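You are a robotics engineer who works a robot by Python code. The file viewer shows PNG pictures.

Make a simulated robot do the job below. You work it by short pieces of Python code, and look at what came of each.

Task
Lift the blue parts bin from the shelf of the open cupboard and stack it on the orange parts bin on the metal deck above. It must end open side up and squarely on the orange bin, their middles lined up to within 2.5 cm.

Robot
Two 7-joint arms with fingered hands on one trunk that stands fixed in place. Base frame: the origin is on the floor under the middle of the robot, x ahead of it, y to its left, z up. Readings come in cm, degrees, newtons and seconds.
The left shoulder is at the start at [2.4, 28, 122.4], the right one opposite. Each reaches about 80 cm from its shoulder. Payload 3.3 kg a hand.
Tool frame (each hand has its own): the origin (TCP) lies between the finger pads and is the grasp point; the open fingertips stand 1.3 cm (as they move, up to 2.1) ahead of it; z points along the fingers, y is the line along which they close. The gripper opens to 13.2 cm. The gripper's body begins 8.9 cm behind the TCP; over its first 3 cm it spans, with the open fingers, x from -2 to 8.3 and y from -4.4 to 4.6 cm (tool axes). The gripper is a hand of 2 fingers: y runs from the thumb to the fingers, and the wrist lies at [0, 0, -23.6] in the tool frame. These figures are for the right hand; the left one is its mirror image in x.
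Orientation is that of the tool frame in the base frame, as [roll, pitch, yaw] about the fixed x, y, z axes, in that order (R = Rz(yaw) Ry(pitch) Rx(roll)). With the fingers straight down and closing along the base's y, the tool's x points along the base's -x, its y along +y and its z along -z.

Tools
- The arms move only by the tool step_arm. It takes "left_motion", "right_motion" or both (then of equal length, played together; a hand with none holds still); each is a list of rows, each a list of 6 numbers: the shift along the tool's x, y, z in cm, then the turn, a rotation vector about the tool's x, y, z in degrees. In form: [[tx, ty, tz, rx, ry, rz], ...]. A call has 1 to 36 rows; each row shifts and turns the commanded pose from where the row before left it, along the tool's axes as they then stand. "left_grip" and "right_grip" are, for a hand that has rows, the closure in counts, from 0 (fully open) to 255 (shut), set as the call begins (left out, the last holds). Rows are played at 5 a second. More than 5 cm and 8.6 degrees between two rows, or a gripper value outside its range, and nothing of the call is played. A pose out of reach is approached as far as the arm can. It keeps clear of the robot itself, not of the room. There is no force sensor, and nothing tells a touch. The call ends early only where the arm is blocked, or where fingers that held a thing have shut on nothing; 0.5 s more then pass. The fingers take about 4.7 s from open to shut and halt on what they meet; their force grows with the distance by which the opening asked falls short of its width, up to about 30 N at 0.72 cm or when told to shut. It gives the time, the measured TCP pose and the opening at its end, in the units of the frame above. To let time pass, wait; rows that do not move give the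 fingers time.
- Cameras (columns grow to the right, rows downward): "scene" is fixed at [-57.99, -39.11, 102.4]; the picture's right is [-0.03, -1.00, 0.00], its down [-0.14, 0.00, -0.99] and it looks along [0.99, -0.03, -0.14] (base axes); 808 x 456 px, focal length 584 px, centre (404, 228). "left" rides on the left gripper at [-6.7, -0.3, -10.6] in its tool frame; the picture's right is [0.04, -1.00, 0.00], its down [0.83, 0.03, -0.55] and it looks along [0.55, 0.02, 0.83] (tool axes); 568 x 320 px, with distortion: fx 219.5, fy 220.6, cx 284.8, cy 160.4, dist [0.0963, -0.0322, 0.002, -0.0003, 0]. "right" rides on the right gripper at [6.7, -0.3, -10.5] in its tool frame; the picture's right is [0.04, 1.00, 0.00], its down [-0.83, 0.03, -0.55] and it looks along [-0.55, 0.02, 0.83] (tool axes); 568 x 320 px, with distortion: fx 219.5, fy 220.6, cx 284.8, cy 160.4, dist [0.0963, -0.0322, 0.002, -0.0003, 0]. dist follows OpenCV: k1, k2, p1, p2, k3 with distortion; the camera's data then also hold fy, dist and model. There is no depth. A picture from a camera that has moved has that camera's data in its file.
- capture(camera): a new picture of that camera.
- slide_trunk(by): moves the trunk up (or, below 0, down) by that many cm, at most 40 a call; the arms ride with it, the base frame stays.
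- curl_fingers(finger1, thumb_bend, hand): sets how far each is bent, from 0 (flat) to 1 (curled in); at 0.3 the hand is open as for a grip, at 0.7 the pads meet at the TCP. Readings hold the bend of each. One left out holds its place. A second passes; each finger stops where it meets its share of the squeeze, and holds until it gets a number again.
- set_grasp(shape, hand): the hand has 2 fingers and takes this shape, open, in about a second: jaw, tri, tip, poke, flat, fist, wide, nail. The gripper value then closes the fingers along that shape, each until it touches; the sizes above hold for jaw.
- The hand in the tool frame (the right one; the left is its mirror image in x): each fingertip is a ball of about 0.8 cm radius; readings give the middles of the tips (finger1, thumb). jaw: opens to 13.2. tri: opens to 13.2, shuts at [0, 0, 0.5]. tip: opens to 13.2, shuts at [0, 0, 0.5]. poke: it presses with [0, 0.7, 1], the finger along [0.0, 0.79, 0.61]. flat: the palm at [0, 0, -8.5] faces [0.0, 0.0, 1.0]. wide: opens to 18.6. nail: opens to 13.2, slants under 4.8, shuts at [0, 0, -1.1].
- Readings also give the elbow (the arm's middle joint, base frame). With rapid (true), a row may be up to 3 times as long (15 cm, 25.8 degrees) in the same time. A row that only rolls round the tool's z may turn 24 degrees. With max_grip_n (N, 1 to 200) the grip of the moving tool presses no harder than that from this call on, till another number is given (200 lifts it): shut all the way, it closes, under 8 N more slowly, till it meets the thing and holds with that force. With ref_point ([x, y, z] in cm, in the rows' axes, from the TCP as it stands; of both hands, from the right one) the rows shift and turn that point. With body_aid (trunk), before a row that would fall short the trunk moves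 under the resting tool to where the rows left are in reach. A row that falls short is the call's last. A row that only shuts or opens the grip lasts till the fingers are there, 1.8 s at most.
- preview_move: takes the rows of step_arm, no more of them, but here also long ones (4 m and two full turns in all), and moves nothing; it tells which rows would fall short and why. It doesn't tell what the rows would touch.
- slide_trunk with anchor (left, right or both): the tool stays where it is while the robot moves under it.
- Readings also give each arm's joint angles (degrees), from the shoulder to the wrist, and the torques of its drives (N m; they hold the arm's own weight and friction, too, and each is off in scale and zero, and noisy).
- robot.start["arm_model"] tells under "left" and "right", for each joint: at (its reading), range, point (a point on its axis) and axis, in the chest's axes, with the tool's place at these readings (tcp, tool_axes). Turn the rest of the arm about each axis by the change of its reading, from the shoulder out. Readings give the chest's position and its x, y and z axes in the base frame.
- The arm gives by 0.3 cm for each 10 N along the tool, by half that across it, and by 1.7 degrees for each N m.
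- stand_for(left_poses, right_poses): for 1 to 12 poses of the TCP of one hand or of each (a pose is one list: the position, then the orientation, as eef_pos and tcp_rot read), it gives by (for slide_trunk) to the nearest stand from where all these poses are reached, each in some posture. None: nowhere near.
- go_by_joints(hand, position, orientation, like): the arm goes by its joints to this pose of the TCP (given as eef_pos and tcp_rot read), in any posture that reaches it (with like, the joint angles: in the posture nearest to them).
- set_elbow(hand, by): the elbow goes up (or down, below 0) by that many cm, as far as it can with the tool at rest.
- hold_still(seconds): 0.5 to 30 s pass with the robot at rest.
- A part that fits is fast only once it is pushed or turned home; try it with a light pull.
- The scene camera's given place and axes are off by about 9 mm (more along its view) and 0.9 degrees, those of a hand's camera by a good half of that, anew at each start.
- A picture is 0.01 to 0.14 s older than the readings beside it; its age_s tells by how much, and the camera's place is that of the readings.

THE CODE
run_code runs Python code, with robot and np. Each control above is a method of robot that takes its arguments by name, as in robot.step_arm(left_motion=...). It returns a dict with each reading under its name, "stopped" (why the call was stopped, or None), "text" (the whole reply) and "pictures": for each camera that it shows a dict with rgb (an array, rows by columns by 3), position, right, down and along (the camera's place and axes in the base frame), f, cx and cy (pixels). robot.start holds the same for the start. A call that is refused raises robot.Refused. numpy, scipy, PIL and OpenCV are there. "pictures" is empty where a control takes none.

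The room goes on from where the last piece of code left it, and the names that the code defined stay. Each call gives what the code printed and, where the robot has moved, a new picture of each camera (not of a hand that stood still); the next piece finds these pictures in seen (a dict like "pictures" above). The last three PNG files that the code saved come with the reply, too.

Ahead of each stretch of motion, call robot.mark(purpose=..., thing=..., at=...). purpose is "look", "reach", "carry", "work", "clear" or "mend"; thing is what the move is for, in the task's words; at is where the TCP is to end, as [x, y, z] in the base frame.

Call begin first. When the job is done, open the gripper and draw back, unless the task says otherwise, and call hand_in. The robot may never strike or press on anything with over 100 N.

Request:
begin()

```text
The code runs in /workdir/runs/start0.
t: 0.0
left_eef_pos: [28.36, -1.58, 110.67]
left_tcp_rot: [180.0, 0.0, -180.0]
left_finger_gap: 13.21
left_shape: jaw
left_bend: [0.3, 0.3]
left_fingertips: [[0.03, 7.39, 0.57], [-0.01, -7.45, 0.48]]
left_joint angles: [137.7, -10.9, -98.1, 91.2, -69.5, 45.0, -72.8]
left_joint torques: [8.64, 5.49, 3.96, -3.7, 0.02, 0.05, -0.1]
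left_elbow: [21.77, 19.86, 142.45]
right_eef_pos: [44.55, -17.43, 96.66]
right_tcp_rot: [180.0, -0.1, 180.0]
right_finger_gap: 13.19
right_shape: jaw
right_bend: [0.3, 0.3]
right_fingertips: [[-0.01, 7.34, 0.61], [0.07, -7.36, 0.57]]
right_joint angles: [107.3, 13.9, -107.1, 79.1, -80.1, 17.8, 64.4]
right_joint torques: [15.9, 0.38, 4.42, -1.92, -0.09, -0.09, 0.05]
right_elbow: [30.46, -32.47, 129.35]
trunk travel left (down, up): [-50.5, 25.6]
chest position: [0.88, -0.16, 122.23]
chest axes: [[0.9997, 0.0, -0.0225], [0.0, 1.0, 0.001], [0.0225, -0.001, 0.9997]]
at 0 s; pictures: scene, right, left
```

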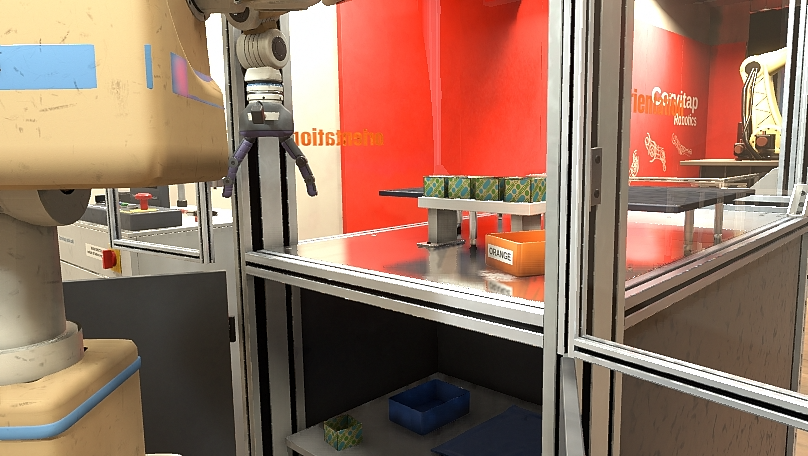

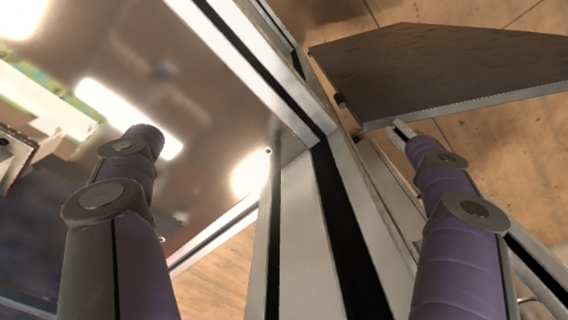

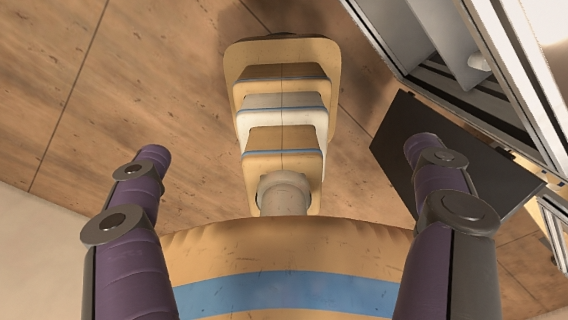

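```python
from PIL import Image
import cv2, json
S=robot.start
print({k:(v if k not in('pictures','text') else None) for k,v in S.items()})
for k,p in S['pictures'].items():
    print(k,{a:b for a,b in p.items() if a!='rgb'})
sc=S['pictures']['scene']['rgb']
Image.fromarray(sc).resize((1616,912),Image.LANCZOS).save('scene2.png')
def crop(img,box,s,name):
    Image.fromarray(img).crop(box).resize(((box[2]-box[0])*s,(box[3]-box[1])*s),Image.BICUBIC).save(name)
crop(sc,(280,340,560,456),6,'blue.png')
crop(sc,(400,160,600,310),7,'orange.png')
```

```text
{'stopped': None, 'text': None, 't': 0.0, 'left_eef_pos': [28.36, -1.58, 110.67], 'left_tcp_rot': [180.0, 0.0, -180.0], 'left_finger_gap': 13.21, 'left_shape': 'jaw', 'left_bend': [0.3, 0.3], 'left_fingertips': [[0.03, 7.39, 0.57], [-0.01, -7.45, 0.48]], 'left_joint angles': [137.7, -10.9, -98.1, 91.2, -69.5, 45.0, -72.8], 'left_joint torques': [8.64, 5.49, 3.96, -3.7, 0.02, 0.05, -0.1], 'left_elbow': [21.77, 19.86, 142.45], 'right_eef_pos': [44.55, -17.43, 96.66], 'right_tcp_rot': [180.0, -0.1, 180.0], 'right_finger_gap': 13.19, 'right_shape': 'jaw', 'right_bend': [0.3, 0.3], 'right_fingertips': [[-0.01, 7.34, 0.61], [0.07, -7.36, 0.57]], 'right_joint angles': [107.3, 13.9, -107.1, 79.1, -80.1, 17.8, 64.4], 'right_joint torques': [15.9, 0.38, 4.42, -1.92, -0.09, -0.09, 0.05], 'right_elbow': [30.46, -32.47, 129.35], 'trunk travel left (down, up)': [-50.5, 25.6], 'chest position': [0.88, -0.16, 122.23], 'chest axes': [[0.9997, 0.0, -0.0225], [0.0, 1.0, 0.001], [0.0225, -0.001, 0.9997]], 'pictures': None, 'arm_model': {'left': {'at': [137.71, -10.92, -98.11, 91.19, -69.46, 44.98, -72.76], 'range': [[-66.0, 170.0], [-23.0, 147.0], [-147.0, 147.0], [2.0, 144.0], [-84.0, 84.0], [-115.0, 115.0], [-172.0, 172.0]], 'point': [[1.53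, 21.53, 0.07], [1.53, 28.14, 0.06], [7.28, 26.49, 6.43], [20.63, 19.89, 20.63], [21.81, 0.13, 17.77], [26.71, -1.36, 12.89], [26.85, -1.37, 7.39]], 'axis': [[0.0, -1.0, 0.001], [-0.7423, 0.0007, 0.6701], [-0.658, 0.1887, -0.729], [0.7528, 0.138, -0.6437], [-0.6574, 0.2088, -0.724], [0.2964, 0.955, 0.0063], [-0.0254, 0.0013, 0.9997]], 'slides': [False, False, False, False, False, False, False], 'tcp': [27.31, -1.39, -10.73], 'tool_axes': [[-0.9997, 0.0002, -0.0254], [0.0002, 1.0, -0.0013], [0.0254, -0.0013, -0.9997]]}, 'right': {'at': [107.27, 13.89, -107.11, 79.08, -80.08, 17.76, 64.43], 'range': [[-66.0, 170.0], [-23.0, 147.0], [-147.0, 147.0], [2.0, 144.0], [-84.0, 84.0], [-115.0, 115.0], [-172.0, 172.0]], 'point': [[1.53, -21.3, 0.11], [1.53, -27.91, 0.12], [9.62, -30.0, 2.67], [29.36, -32.26, 8.02], [41.22, -16.29, 5.91], [43.33, -17.23, -0.78], [43.47, -17.24, -6.28]], 'axis': [[0.0, -1.0, 0.001], [0.3005, -0.0009, -0.9538], [0.9259, -0.2398, 0.2919], [-0.2198, 0.2864, 0.9325], [0.8509, -0.4112, 0.3269], [0.4321, 0.9018, 0.0096], [0.025, -0.0013, -0.9997]], 'slides': [False, False, False, False, False, False, False], 'tcp': [43.92, -17.26, -24.41], 'tool_axes': [[-0.9997, 0.0006, -0.025], [0.0006, 1.0, -0.0013], [0.025, -0.0013, -0.9997]]}}}
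scene {'position': array([-57.99, -39.11, 102.4 ]), 'right': array([-0.0261, -0.9997,  0.    ]), 'down': array([-0.135 ,  0.0035, -0.9908]), 'along': array([ 0.9905, -0.0258, -0.135 ]), 'f': 584.5, 'cx': 404.0, 'cy': 228.0, 'age_s': 0.101}
right {'position': array([ 37.91, -17.84, 107.  ]), 'right': array([-0.0386,  0.9993,  0.001 ]), 'down': array([0.833 , 0.0316, 0.5524]), 'along': array([ 0.5519,  0.0222, -0.8336]), 'f': 219.5, 'cx': 284.8, 'cy': 160.4, 'fy': 220.6, 'dist': array([ 0.0963, -0.0322,  0.002 , -0.0003,  0.    ]), 'model': 'radial', 'age_s': 0.021}
left {'position': array([ 35.01,  -1.89, 121.29]), 'right': array([-4.060e-02, -9.992e-01,  5.000e-04]), 'down': array([-0.8324,  0.0341,  0.5531]), 'along': array([-0.5526,  0.022 , -0.8332]), 'f': 219.5, 'cx': 284.8, 'cy': 160.4, 'fy': 220.6, 'dist': array([ 0.0963, -0.0322,  0.002 , -0.0003,  0.    ]), 'model': 'radial', 'age_s': 0.022}
at 0 s; pictures: scene2.png, blue.png, orange.png
```

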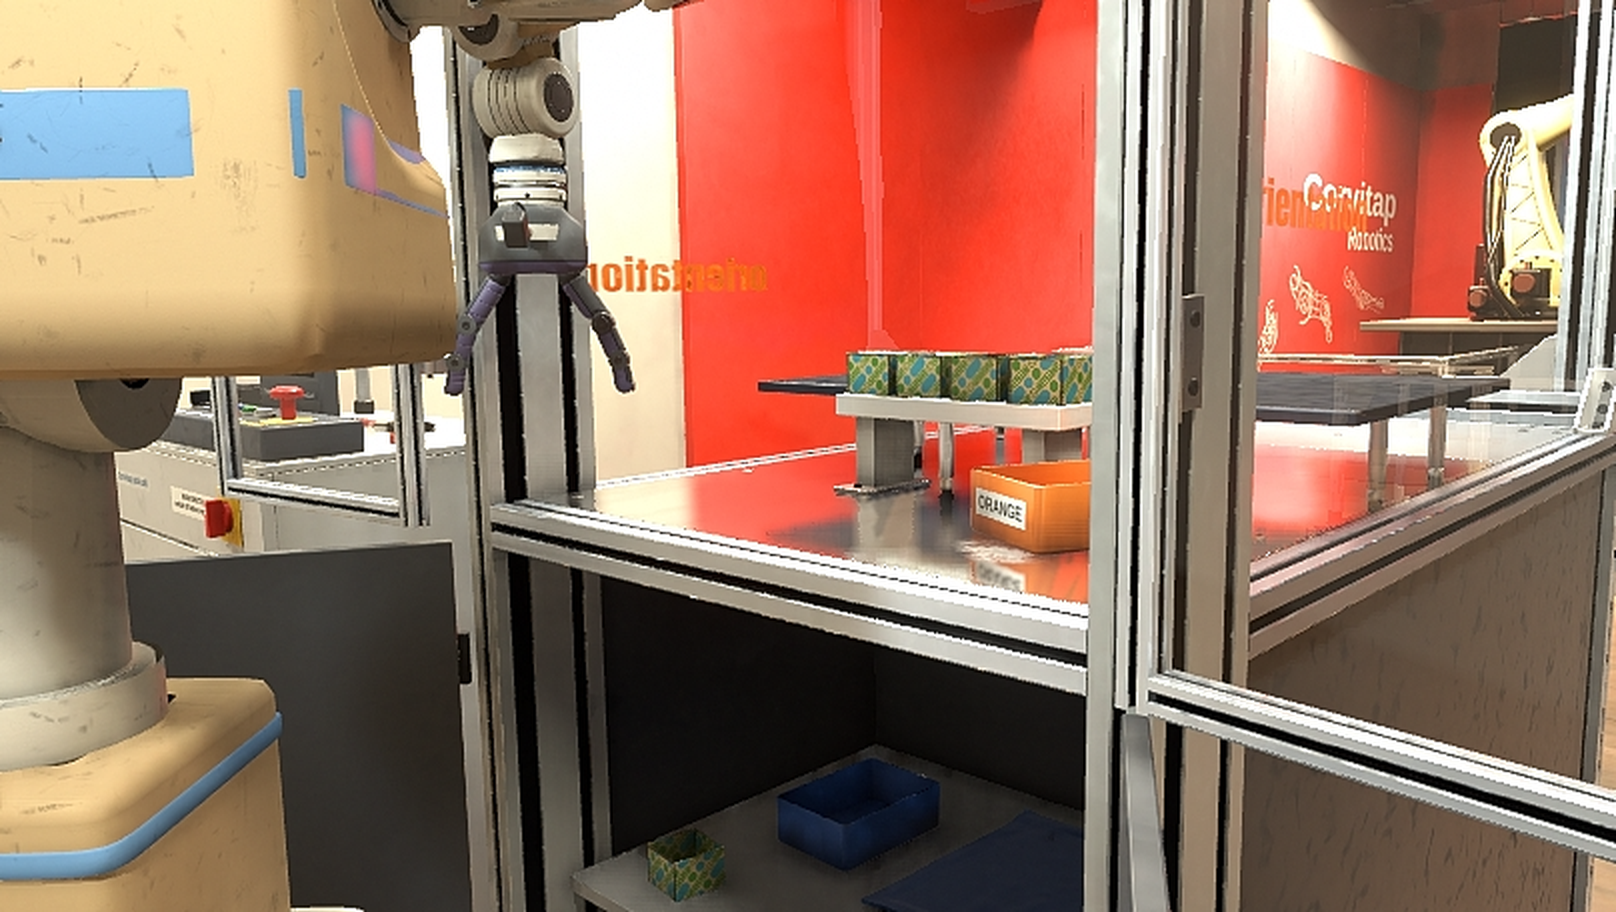

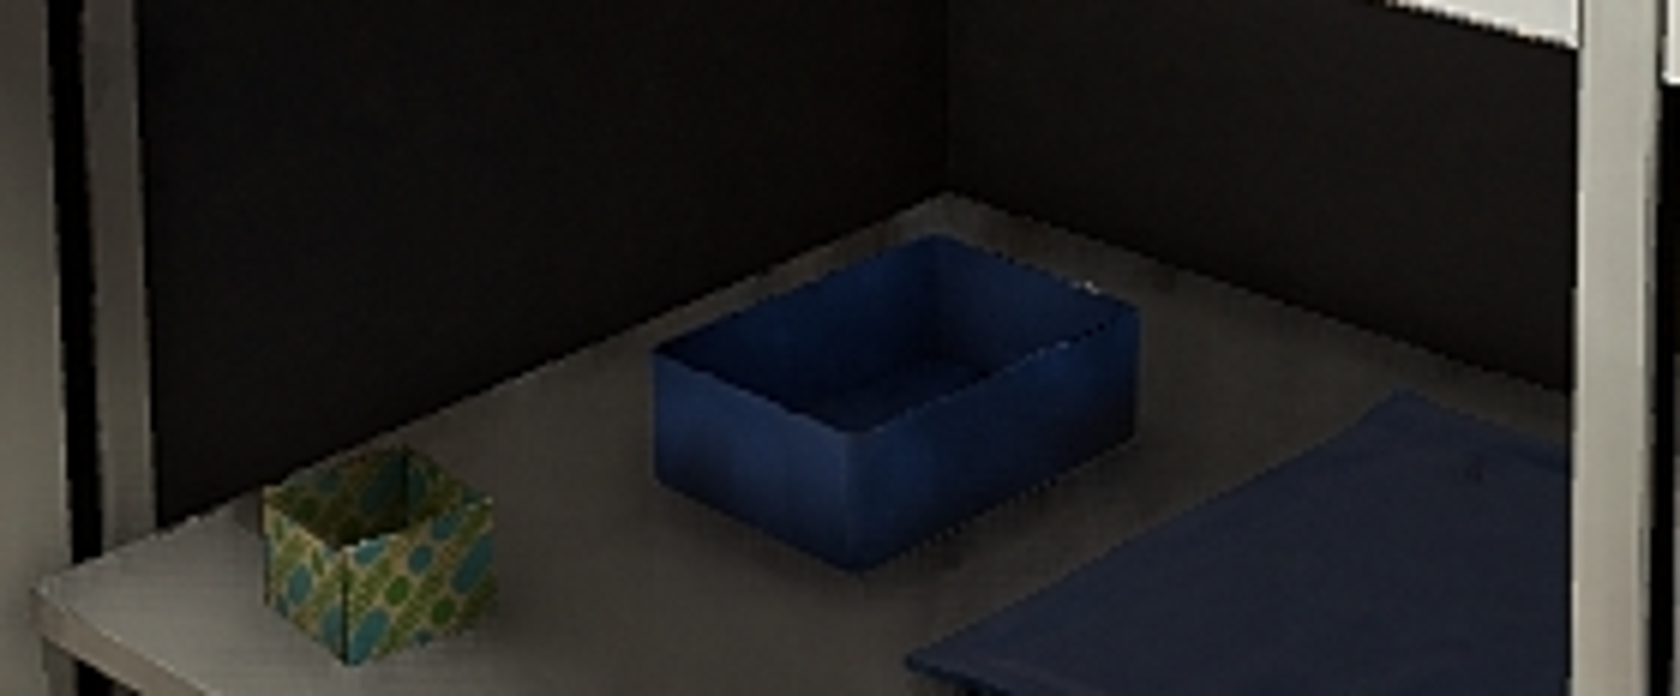

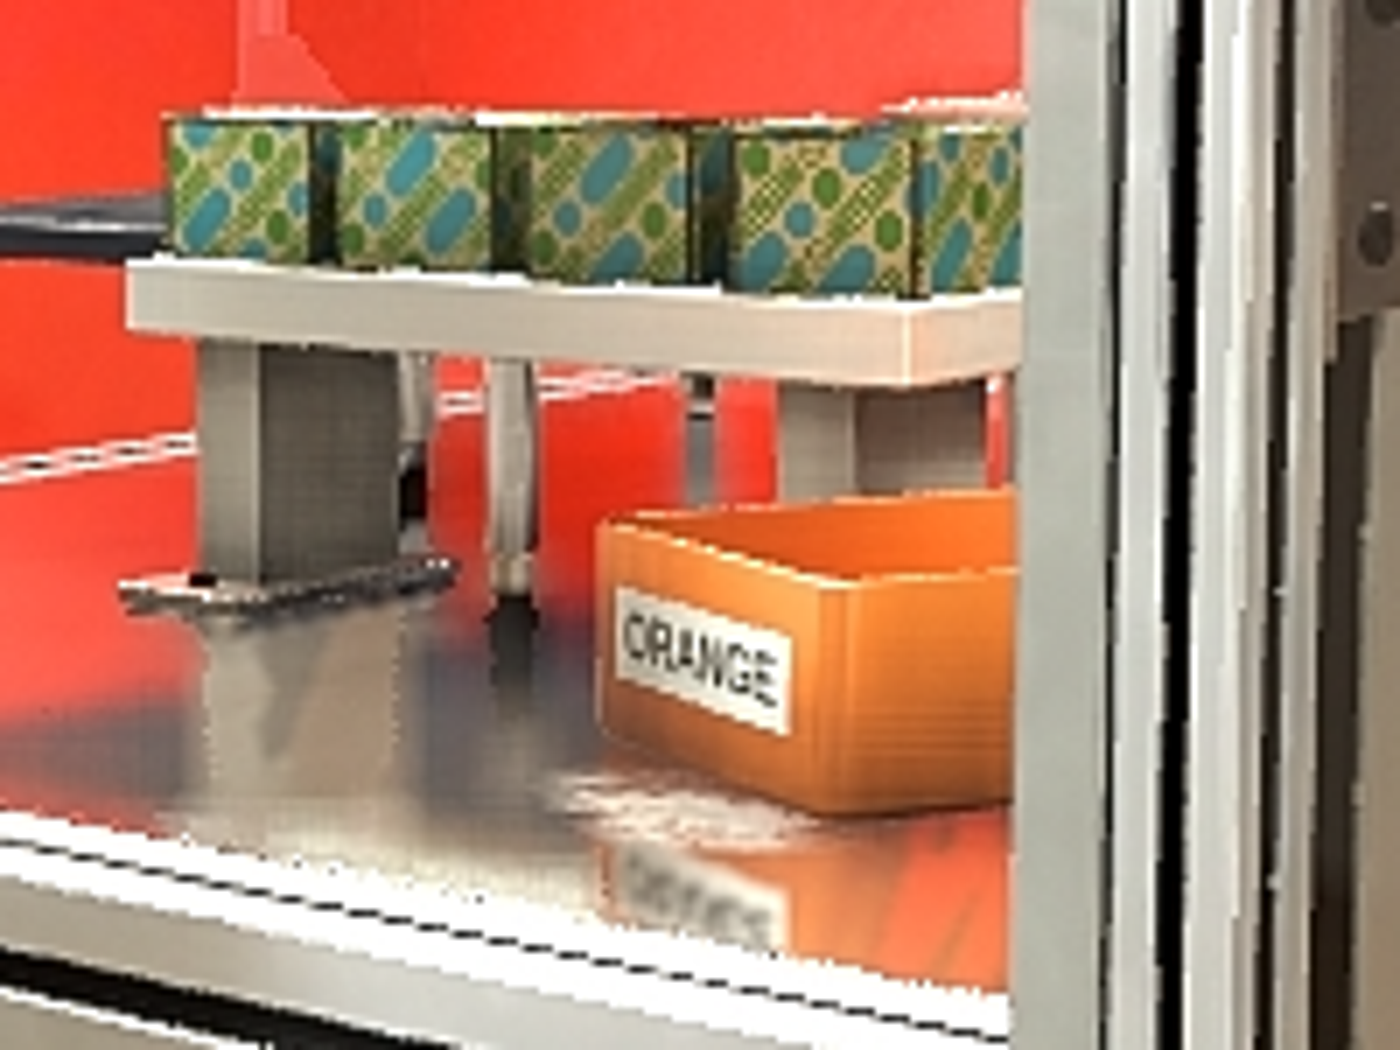

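```python
R0=S['pictures']['right'];L0=S['pictures']['left'];C0=S['pictures']['scene']
Image.fromarray(R0['rgb']).resize((1704,960),Image.LANCZOS).save('r.png')
Image.fromarray(L0['rgb']).resize((1704,960),Image.LANCZOS).save('l.png')
crop(sc,(200,220,380,380),7,'corner.png')
```

```text
at 0 s; pictures: r.png, l.png, corner.png
```

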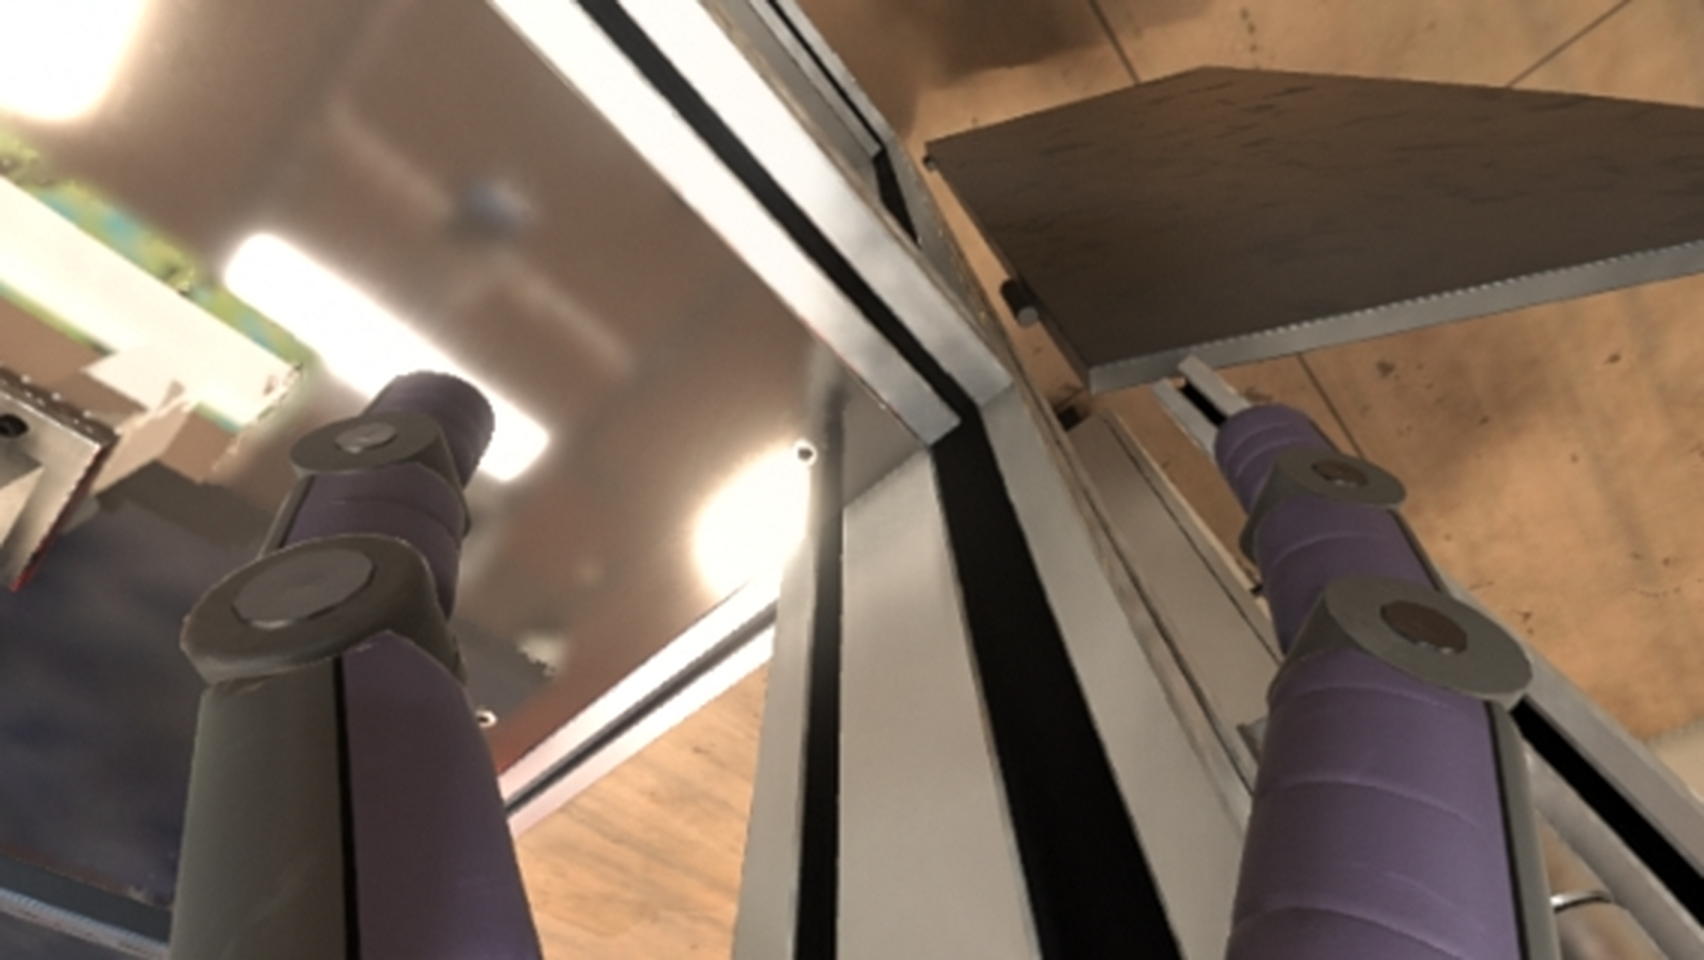

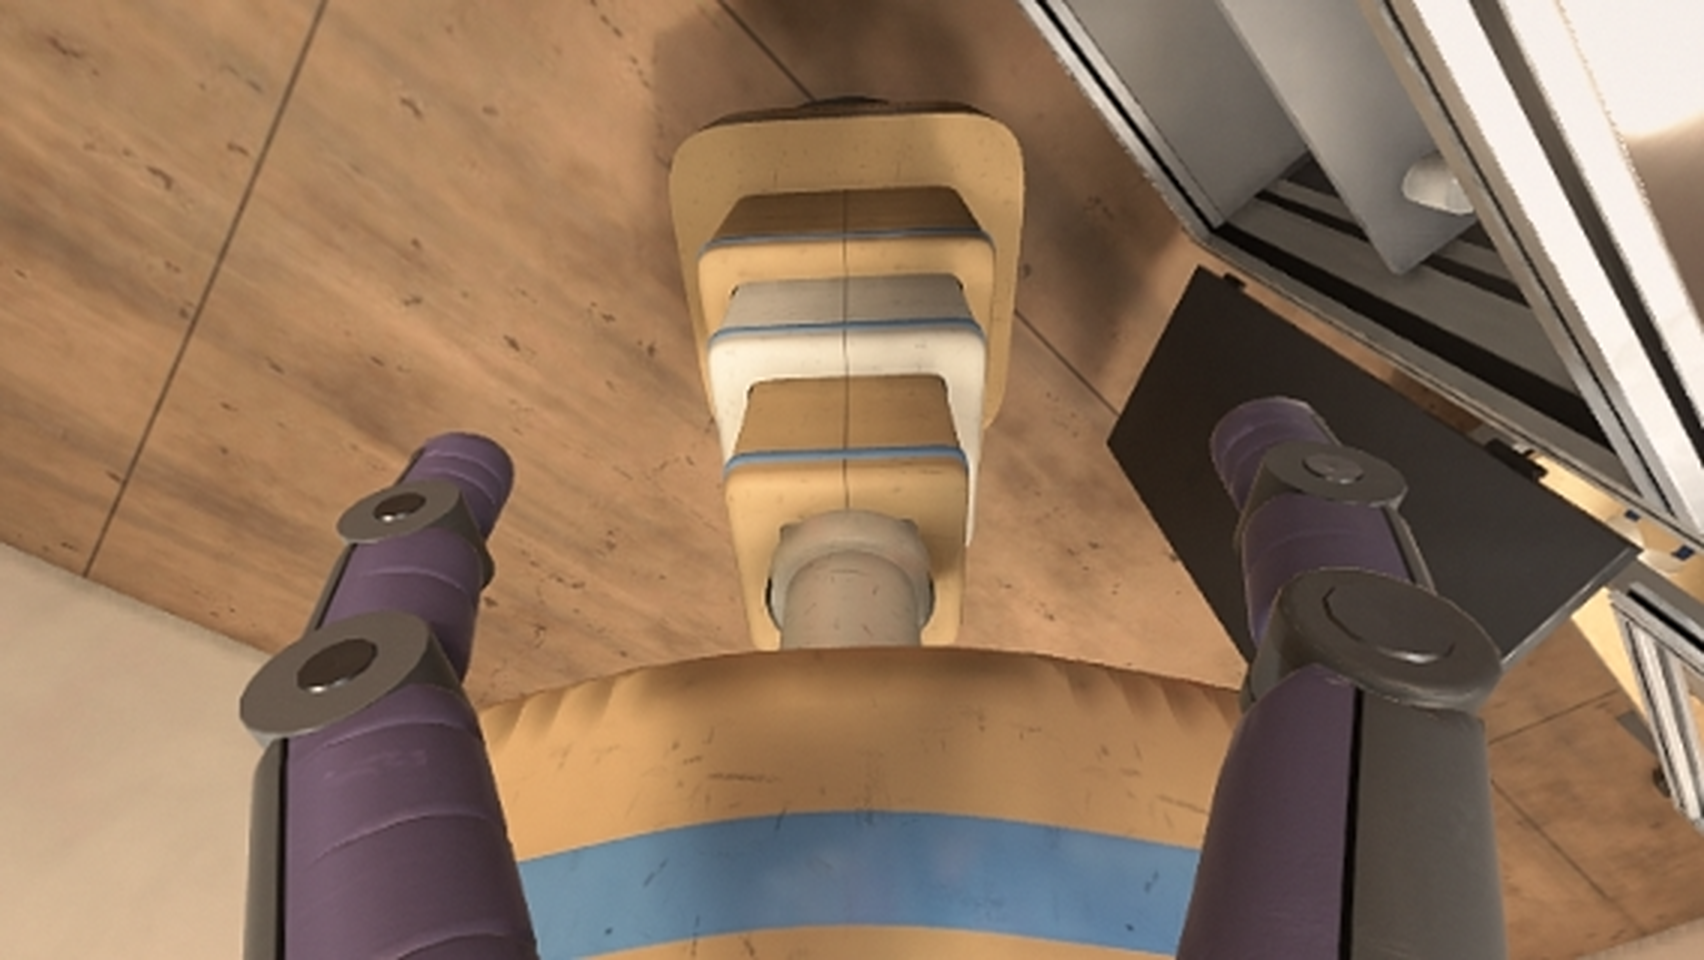

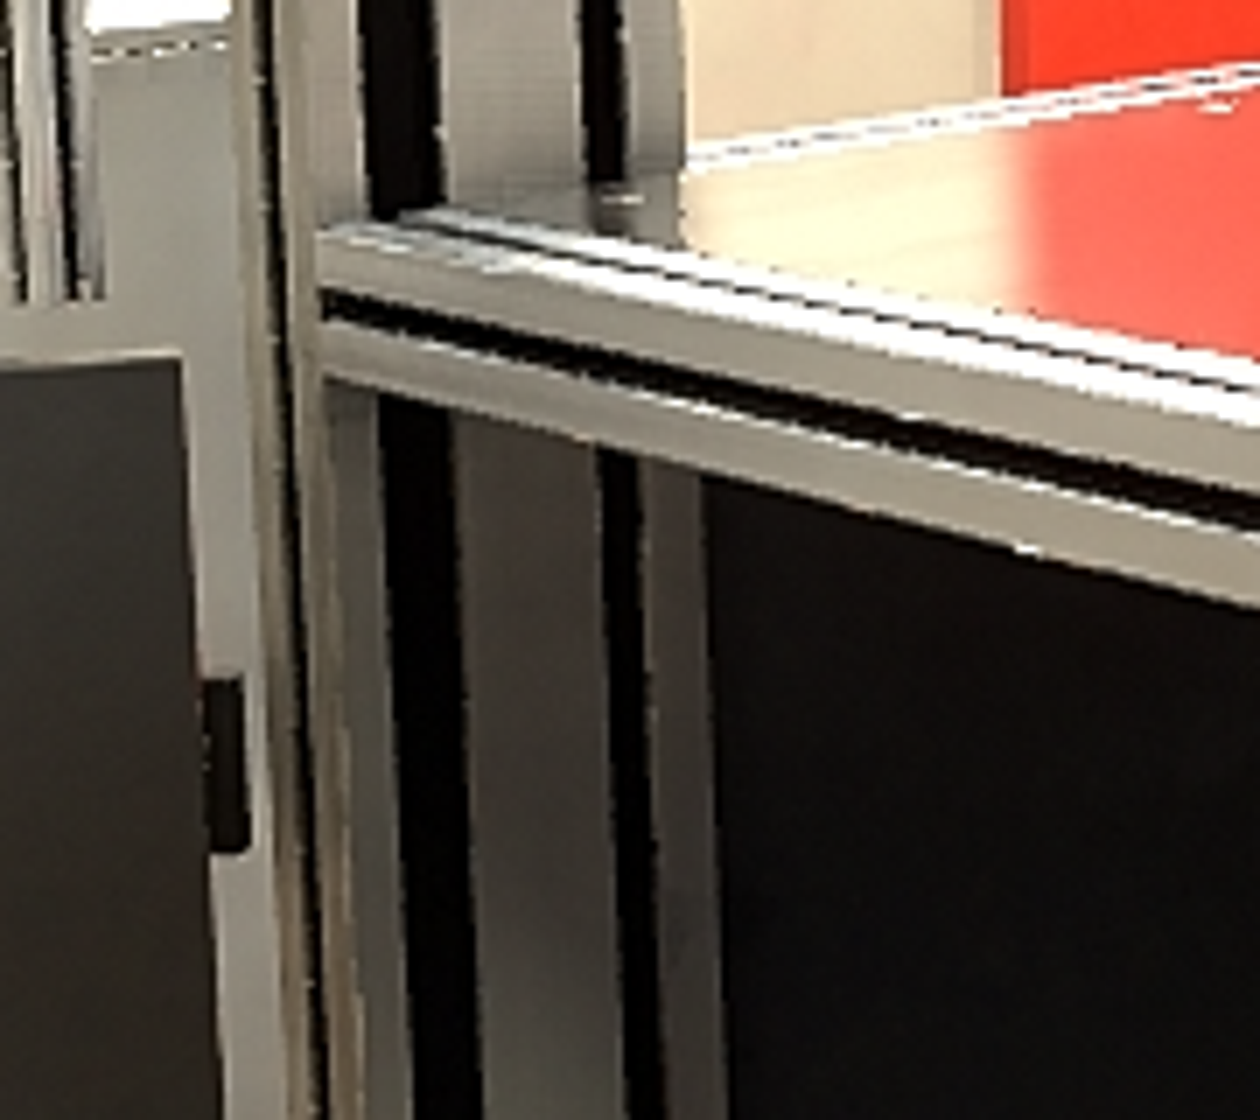

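```python
from scipy.spatial.transform import Rotation as Rot
np.set_printoptions(precision=2,suppress=True)
def Kof(p): return np.array([[p['f'],0,p['cx']],[0,p.get('fy',p['f']),p['cy']],[0,0,1.]])
def ray(p,uv):
    d=p.get('dist',None)
    if d is None: x=(uv[0]-p['cx'])/p['f'];y=(uv[1]-p['cy'])/p['f']
    else:
        x,y=cv2.undistortPointsIter(np.array([[uv]],float),Kof(p),np.array(d,float),None,None,(3,100,1e-9))[0,0]
    v=x*np.array(p['right'])+y*np.array(p['down'])+np.array(p['along'])
    return np.array(p['position'],float),v/np.linalg.norm(v)
def proj(p,X):
    X=np.atleast_2d(np.array(X,float))-np.array(p['position'])
    c=np.stack([X@np.array(p['right']),X@np.array(p['down']),X@np.array(p['along'])],1)
    d=p.get('dist',None)
    if d is None: d=np.zeros(5)
    return cv2.projectPoints(c,np.zeros(3),np.zeros(3),Kof(p),np.array(d,float))[0][:,0]
def tri(*obs):
    A=np.zeros((3,3));b=np.zeros(3);rs=[]
    for p,uv in obs:
        o,v=ray(p,uv);M=np.eye(3)-np.outer(v,v);A+=M;b+=M@o;rs.append((o,v))
    X=np.linalg.solve(A,b)
    return X,[round(float(np.linalg.norm(np.cross(X-o,v))),2) for o,v in rs]
def onz(p,uv,z):
    o,v=ray(p,uv);return o+v*(z-o[2])/v[2]
print('rail outer',tri((C0,(246,253.1)),(R0,(1012/3,382/3))))
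print('rail inner',tri((C0,(200+450/7,220+208/7)),(R0,(928/3,445/3))))
print('screw',tri((C0,(200+620/7,220+200/7)),(R0,(805/3,452/3))))
print('shelf corner',tri((C0,(280+33/6,340+590/6)),(L0,(1398/3,275/3))))
print('door',tri((C0,(200+182/7,220+360/7)),(R0,(1090/3,370/3)),(L0,(1625/3,545/3))))
print('door',tri((R0,(1090/3,370/3)),(L0,(1625/3,545/3))))
print('door bottom',tri((R0,(927/3,145/3)),(L0,(1198/3,265/3))))
print('door bottom far',tri((R0,(1205/3,66/3)),(L0,(1107/3,441/3))))
print('tips',proj(C0,[[44.55,-17.43+7.34,96.06],[44.55,-17.43-7.36,96.06]]))
```

```text
rail outer (array([ 48.8 , -12.02,  83.38]), [0.75, 0.75])
rail inner (array([ 51.76, -14.86,  83.38]), [0.64, 0.64])
screw (array([ 52.25, -19.66,  83.43]), [0.34, 0.34])
shelf corner (array([ 15.7 , -32.33,  69.77]), [8.24, 8.24])
door (array([ 29.81, -17.27,  98.54]), [14.5, 10.84, 11.61])
door (array([ 31.18, -17.38, 112.66]), [5.03, 5.03])
door bottom (array([ 33.86, -14.22, 102.97]), [5.55, 5.55])
door bottom far (array([ 32.21, -12.07, 105.22]), [7.37, 7.37])
tips [[221.83 185.12]
 [306.68 184.98]]
at 0 s; pictures: none, as the robot has not moved
```

```python
crop(sc,(205,20,335,210),6,'hand.png')
crop(sc,(500,250,680,456),6,'near.png')
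g=(255*(sc/255.)**0.55).astype(np.uint8)
crop(g,(370,365,490,445),12,'blue.png')
```

```text
at 0 s; pictures: hand.png, near.png, blue.png
```

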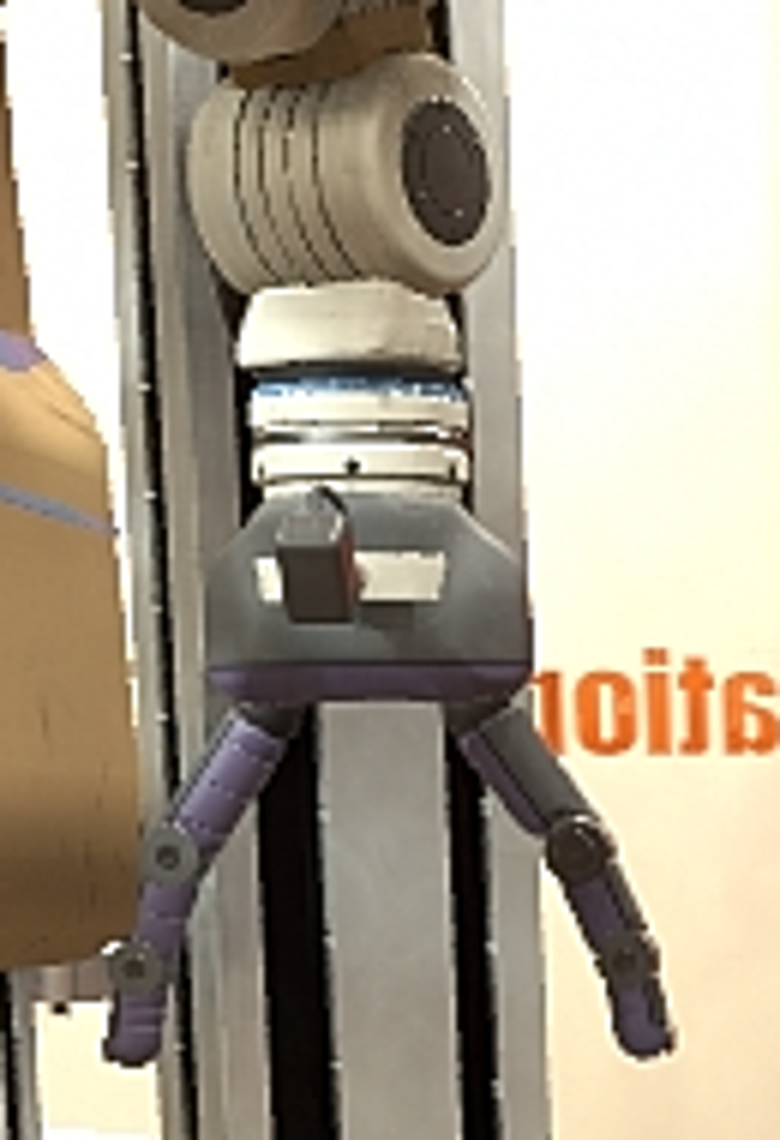

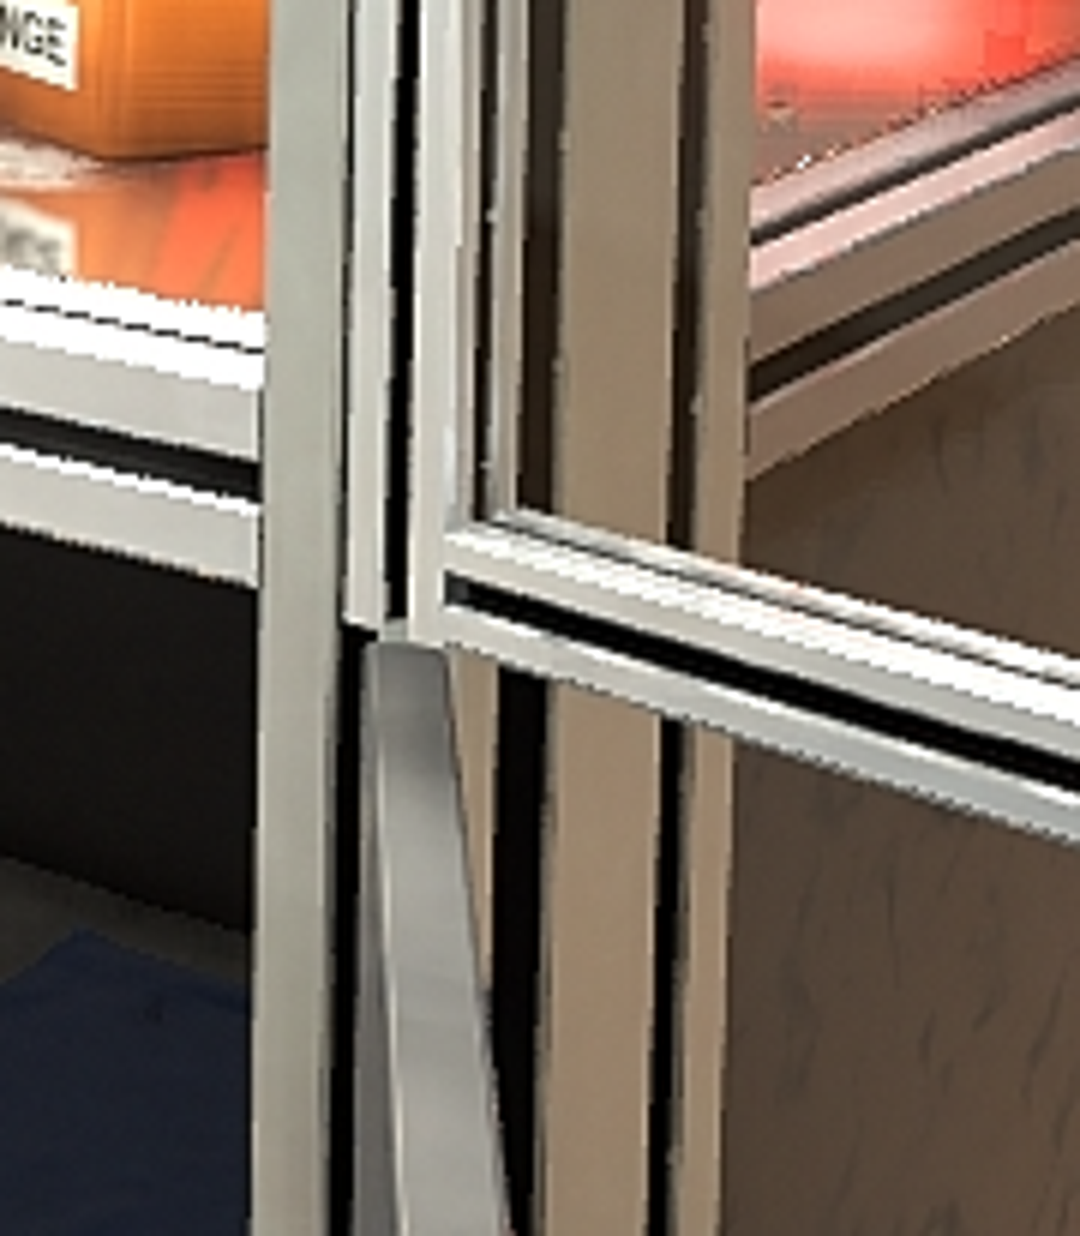

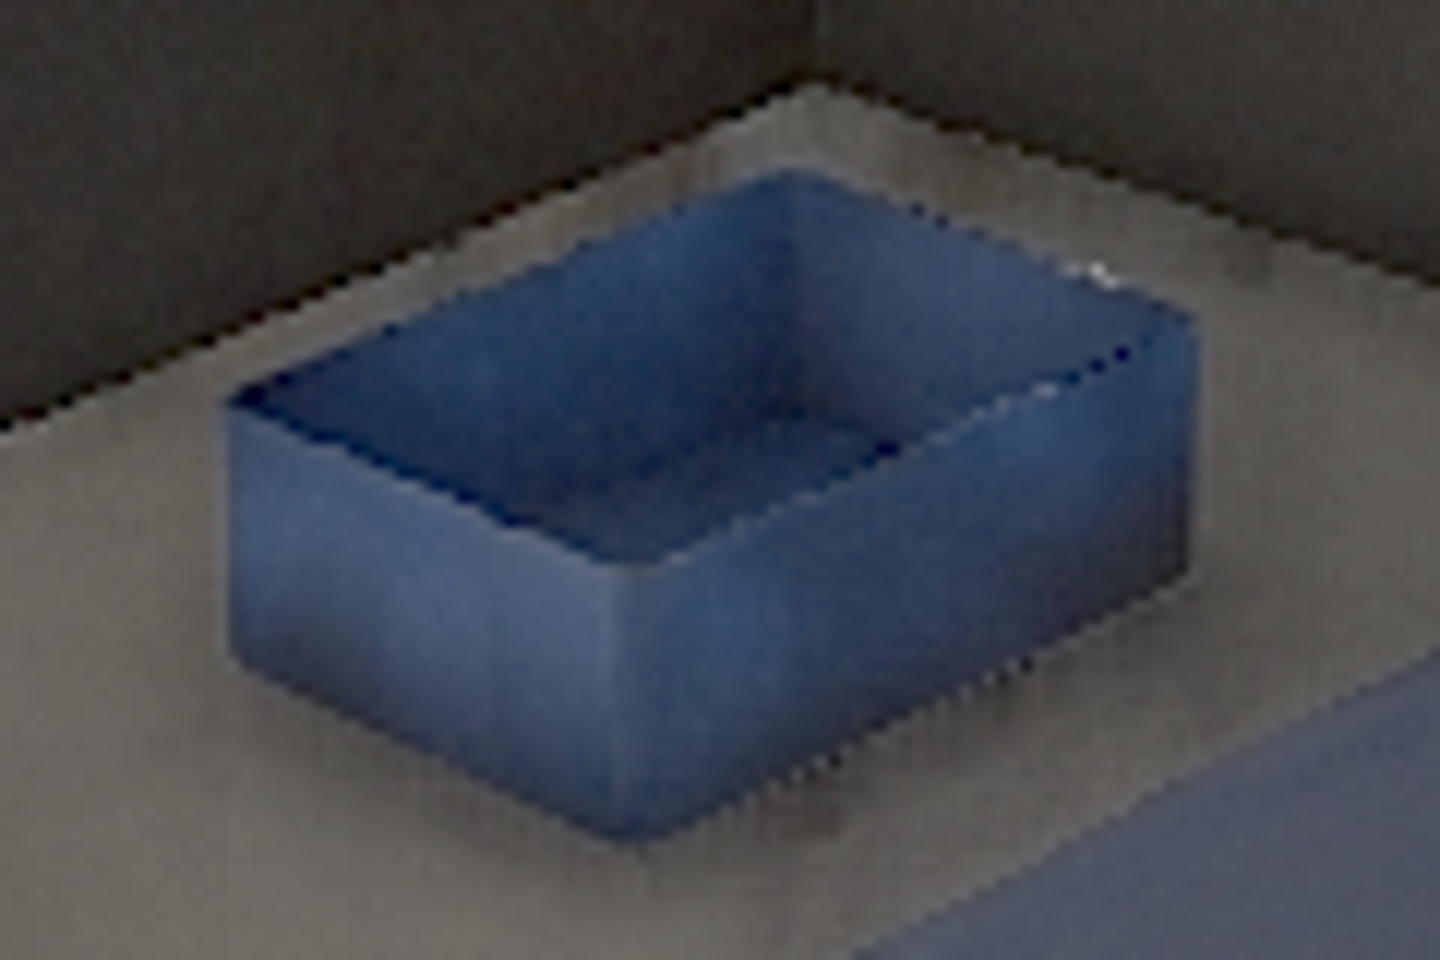

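```python
from scipy.ndimage import map_coordinates, gaussian_filter
from scipy.optimize import least_squares
def edgepts(img,a,b,n=20,w=2.5):
    G=gaussian_filter(img.astype(float),(0.6,0.6,0))
    a=np.array(a,float);b=np.array(b,float);d=(b-a)/np.linalg.norm(b-a);nn=np.array([-d[1],d[0]])
    out=[]
    s=np.arange(-w,w+.01,0.1)
    for t in np.linspace(0,1,n):
        c=a+t*(b-a)
        prof=0
        for k in (-1.5,-.75,0,.75,1.5):
            P=c+k*d+s[:,None]*nn
            prof=prof+np.stack([map_coordinates(G[...,ch],[P[:,1]-.5,P[:,0]-.5],order=3,mode='nearest') for ch in range(3)],1)
        gr=np.linalg.norm(np.gradient(prof,axis=0),axis=1)
        out.append(c+s[np.argmax(gr)]*nn)
    return np.array(out)
def adj(p,d):
    q=dict(p);Rm=np.stack([p['right'],p['down'],p['along']],1)
    U,_,Vt=np.linalg.svd(Rm);Rm=U@Vt
    q['position']=np.array(p['position'])+Rm@np.array(d[:3])
    Rn=Rm@Rot.from_rotvec(np.radians(d[3:6])).as_matrix()
    q['right'],q['down'],q['along']=Rn.T
    return q
lines={
'v1':edgepts(sc,(549,5),(545.3,225),10),'v1b':edgepts(sc,(543,352),(542,450),6),
'v2':edgepts(sc,(634,5),(626,270),10),
'v3':edgepts(sc,(289.5,25),(297.5,238),10),
'railbot':edgepts(sc,(303,288.3),(540,346.6),14),
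'railtop_in':edgepts(sc,(275,252.3),(540,301.5),14,2),
'shelfside':edgepts(g,(310,426.5),(436,372.5),10),
'shelfback':edgepts(g,(442,372.7),(540,404.6),10),
'siderailbot':edgepts(sc,(628,328.5),(795,236),12),
'leftrailtop':edgepts(sc,(345,234.8),(425,222),8,1.5),
}
im=np.array(Image.fromarray(sc).resize((1616,912),Image.BICUBIC))
for k,v in lines.items():
    for p in v: cv2.circle(im,(int(p[0]*2),int(p[1]*2)),2,(0,255,255),-1)
    c=v.mean(0);u,s,vt=np.linalg.svd(v-c);print(k,np.abs((v-c)@vt[1]).max(),v[0],v[-1])
Image.fromarray(im).save('e.png')
```

```text
v1 0.410302794937008 [549.   5.] [545.3 225. ]
v1b 0.14285514711729652 [543.2 352. ] [542. 450.]
v2 0.44666334125823803 [634.1   5. ] [626. 270.]
v3 0.6181754124817299 [289.1   25.02] [298.   237.98]
railbot 0.18527293795628177 [303.14 287.72] [539.88 347.09]
railtop_in 1.2323500749761604 [274.63 254.27] [539.96 301.7 ]
shelfside 0.2806041777834058 [310.2  426.96] [436.08 372.68]
shelfback 0.17090983675707228 [441.81 373.27] [539.72 405.46]
siderailbot 3.178288630895685 [627.81 328.15] [793.79 233.81]
leftrailtop 0.21784896258884828 [344.86 233.91] [424.98 221.9 ]
at 0 s; pictures: e.png
```

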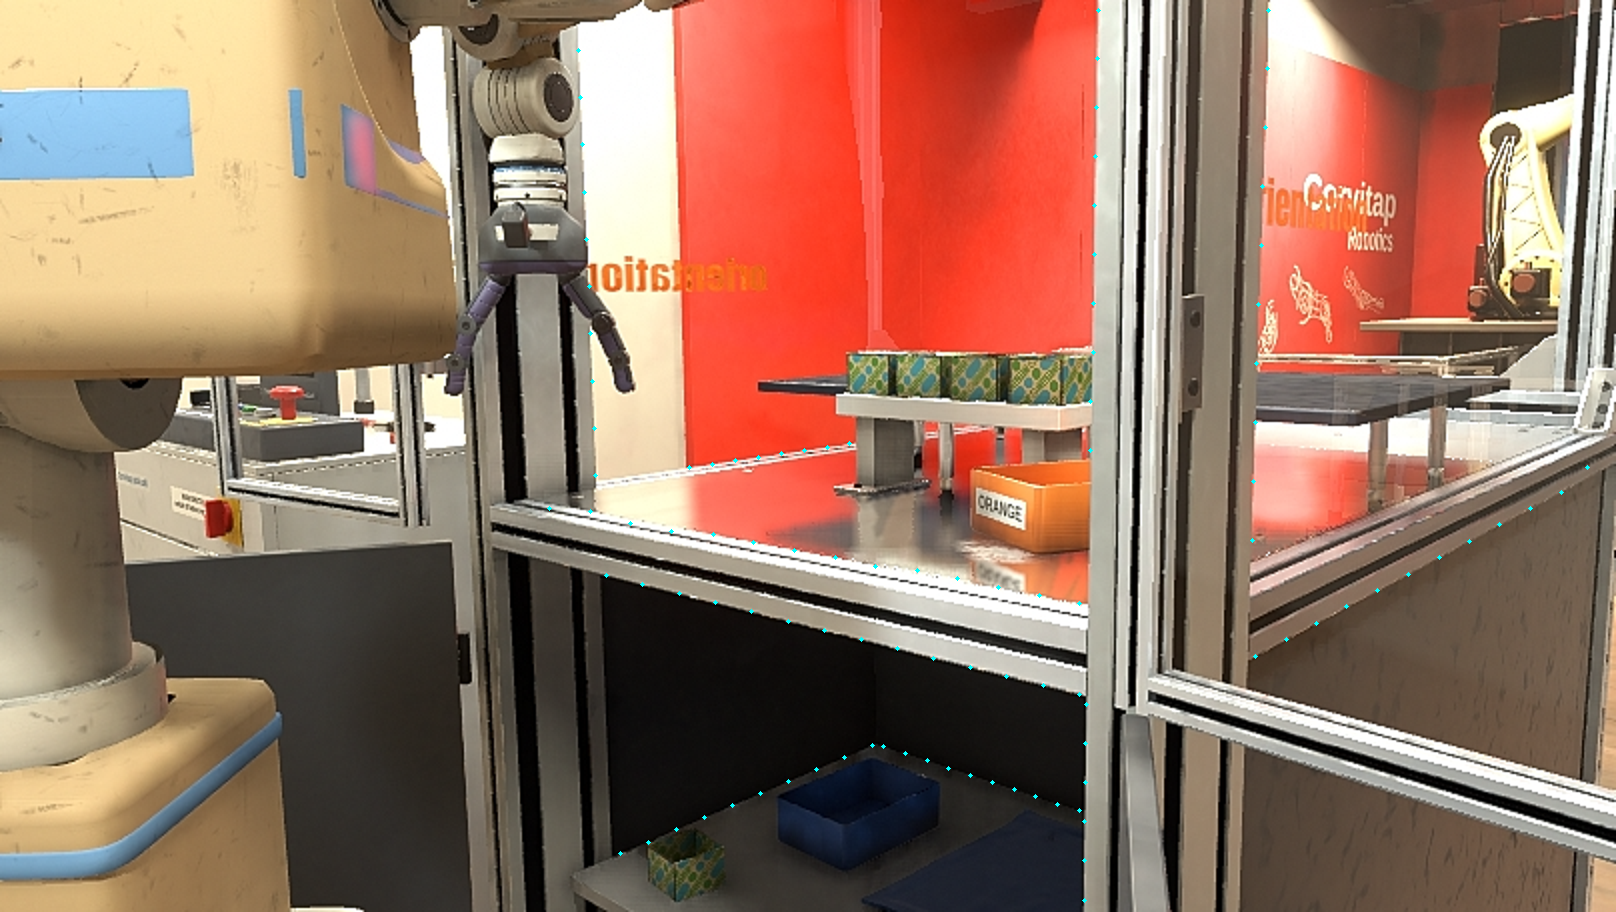

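```python
def linres(p,pts,dirv):
    # residual (px) of points to best line through the vanishing direction
    V=np.array([ray(p,q)[1] for q in pts]);m=V.mean(0)
    n=np.cross(m,dirv);n/=np.linalg.norm(n);return V@n*p['f']
def lin3(p,pts,X,dirv):
    V=np.array([ray(p,q)[1] for q in pts]);n=np.cross(np.array(X)-p['position'],dirv);n/=np.linalg.norm(n);return V@n*p['f']
Z=np.array([0,0,1.])
Rrail_in=edgepts(R0['rgb'],(500/3,10/3),(800/3,318/3),8)
def f(x):
    C=adj(C0,x[:6]);Rr=adj(R0,x[6:12]);th=np.radians(x[12]);O=x[13:16]
    W=np.array([np.cos(th),np.sin(th),0]);U=np.cross(Z,W)
    r=[x[:3]/[.5,.5,.8],x[3:6]/.55,x[6:9]/.3,x[9:12]/.3]
    r+=[linres(C,np.r_[lines['v1'],lines['v1b']],Z)/.4,linres(C,lines['v2'],Z)/.4,linres(C,lines['v3'],Z)/.5]
    r+=[linres(C,lines['railbot'],U)/.3,linres(C,lines['shelfback'],U)/.3,linres(C,lines['shelfside'],W)/.3,linres(C,lines['leftrailtop'],W)/.3]
    r+=[(proj(C,[[44.55,-17.43+7.34,96.06],[44.5,-17.43-7.36,96.09]])-[[227.2,193.3],[312.5,191.7]]).ravel()/.7]
    r+=[(proj(C,O)-(246,253.1)).ravel()/.7,(proj(Rr,O)-(1012/3,382/3)).ravel()/1]
    r+=[(proj(C,O+W*x[16])-(200+450/7,220+208/7)).ravel()/1,(proj(Rr,O+W*x[16])-(928/3,445/3)).ravel()/1]
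    r+=[lin3(Rr,Rrail_in,O+W*x[16],U)/1]
    r+=[(proj(C,x[17:20])-(200+620/7,220+200/7)).ravel()/.7,(proj(Rr,x[17:20])-(805/3,452/3)).ravel()/.7]
    return np.concatenate(r)
x0=np.r_[np.zeros(12),-45,48.8,-12,84,4,52,-19,84]
s=least_squares(f,x0);x=s.x;print(x,s.cost,np.sqrt(np.diag(np.linalg.inv(s.jac.T@s.jac))))
C=adj(C0,x[:6]);dC=x[:6].copy();dR=x[6:12].copy();th=np.radians(x[12]);O=x[13:16].copy()
W=np.array([np.cos(th),np.sin(th),0]);U=np.cross(Z,W)
def tocell(X):
    d=np.array(X)-[O[0],O[1],0];return np.stack([d@W,d@U,d@Z],-1)
def tobase(c):
    c=np.array(c,float);return np.array([O[0],O[1],0])+c[...,0:1]*W+c[...,1:2]*U+c[...,2:3]*Z
def onplane(p,uv,X,n):
    o,v=ray(p,uv);return o+v*((X-o)@n)/(v@n)
print('robot',tocell([0,0,0]),'rs',tocell([2.4,-28,122]),'ls',tocell([2.4,28,122]),'tcp',tocell(S['right_eef_pos']),'ltcp',tocell(S['left_eef_pos']))
print('railbot',tocell(onplane(C,lines['railbot'][0],O,W)),tocell(onplane(C,lines['railbot'][-1],O,W)))
print('near post left edge on front',tocell(onplane(C,(543.5,315),O,W)))
print('left post back',tocell(onplane(C,(298,238),O,U)))
print('shelf corner on u=0',tocell(onplane(C,(280+33/6,340+590/6),O,U)),tocell(onplane(C,(438,371.5),O,U)))
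```

```text
[ -0.2   -0.62   0.07   0.18  -0.47   0.87  -0.02  -0.09   0.15   0.03
  -0.02   0.01 -45.12  47.94 -11.8   84.89   3.86  51.04 -19.2   85.05] 12.56258172847357 [0.41 0.15 0.66 0.07 0.23 0.05 0.16 0.29 0.28 0.3  0.28 0.26 0.25 0.4
 0.17 0.18 0.12 0.43 0.14 0.2 ]
robot [-42.19 -25.64   0.  ] rs [-20.66 -43.7  122.  ] ls [-60.34  -4.18 122.  ] tcp [ 1.6  -6.37 96.66] ltcp [-21.06  -6.66 110.67]
railbot [ -0.   -17.25  81.04] [ -0.   -61.14  81.03]
near post left edge on front [ -0.   -61.53  84.79]
left post back [11.69 -0.   86.24]
shelf corner on u=0 [ 6.72  0.   46.42] [53.32 -0.   46.68]
at 0 s; pictures: none, as the robot has not moved
```

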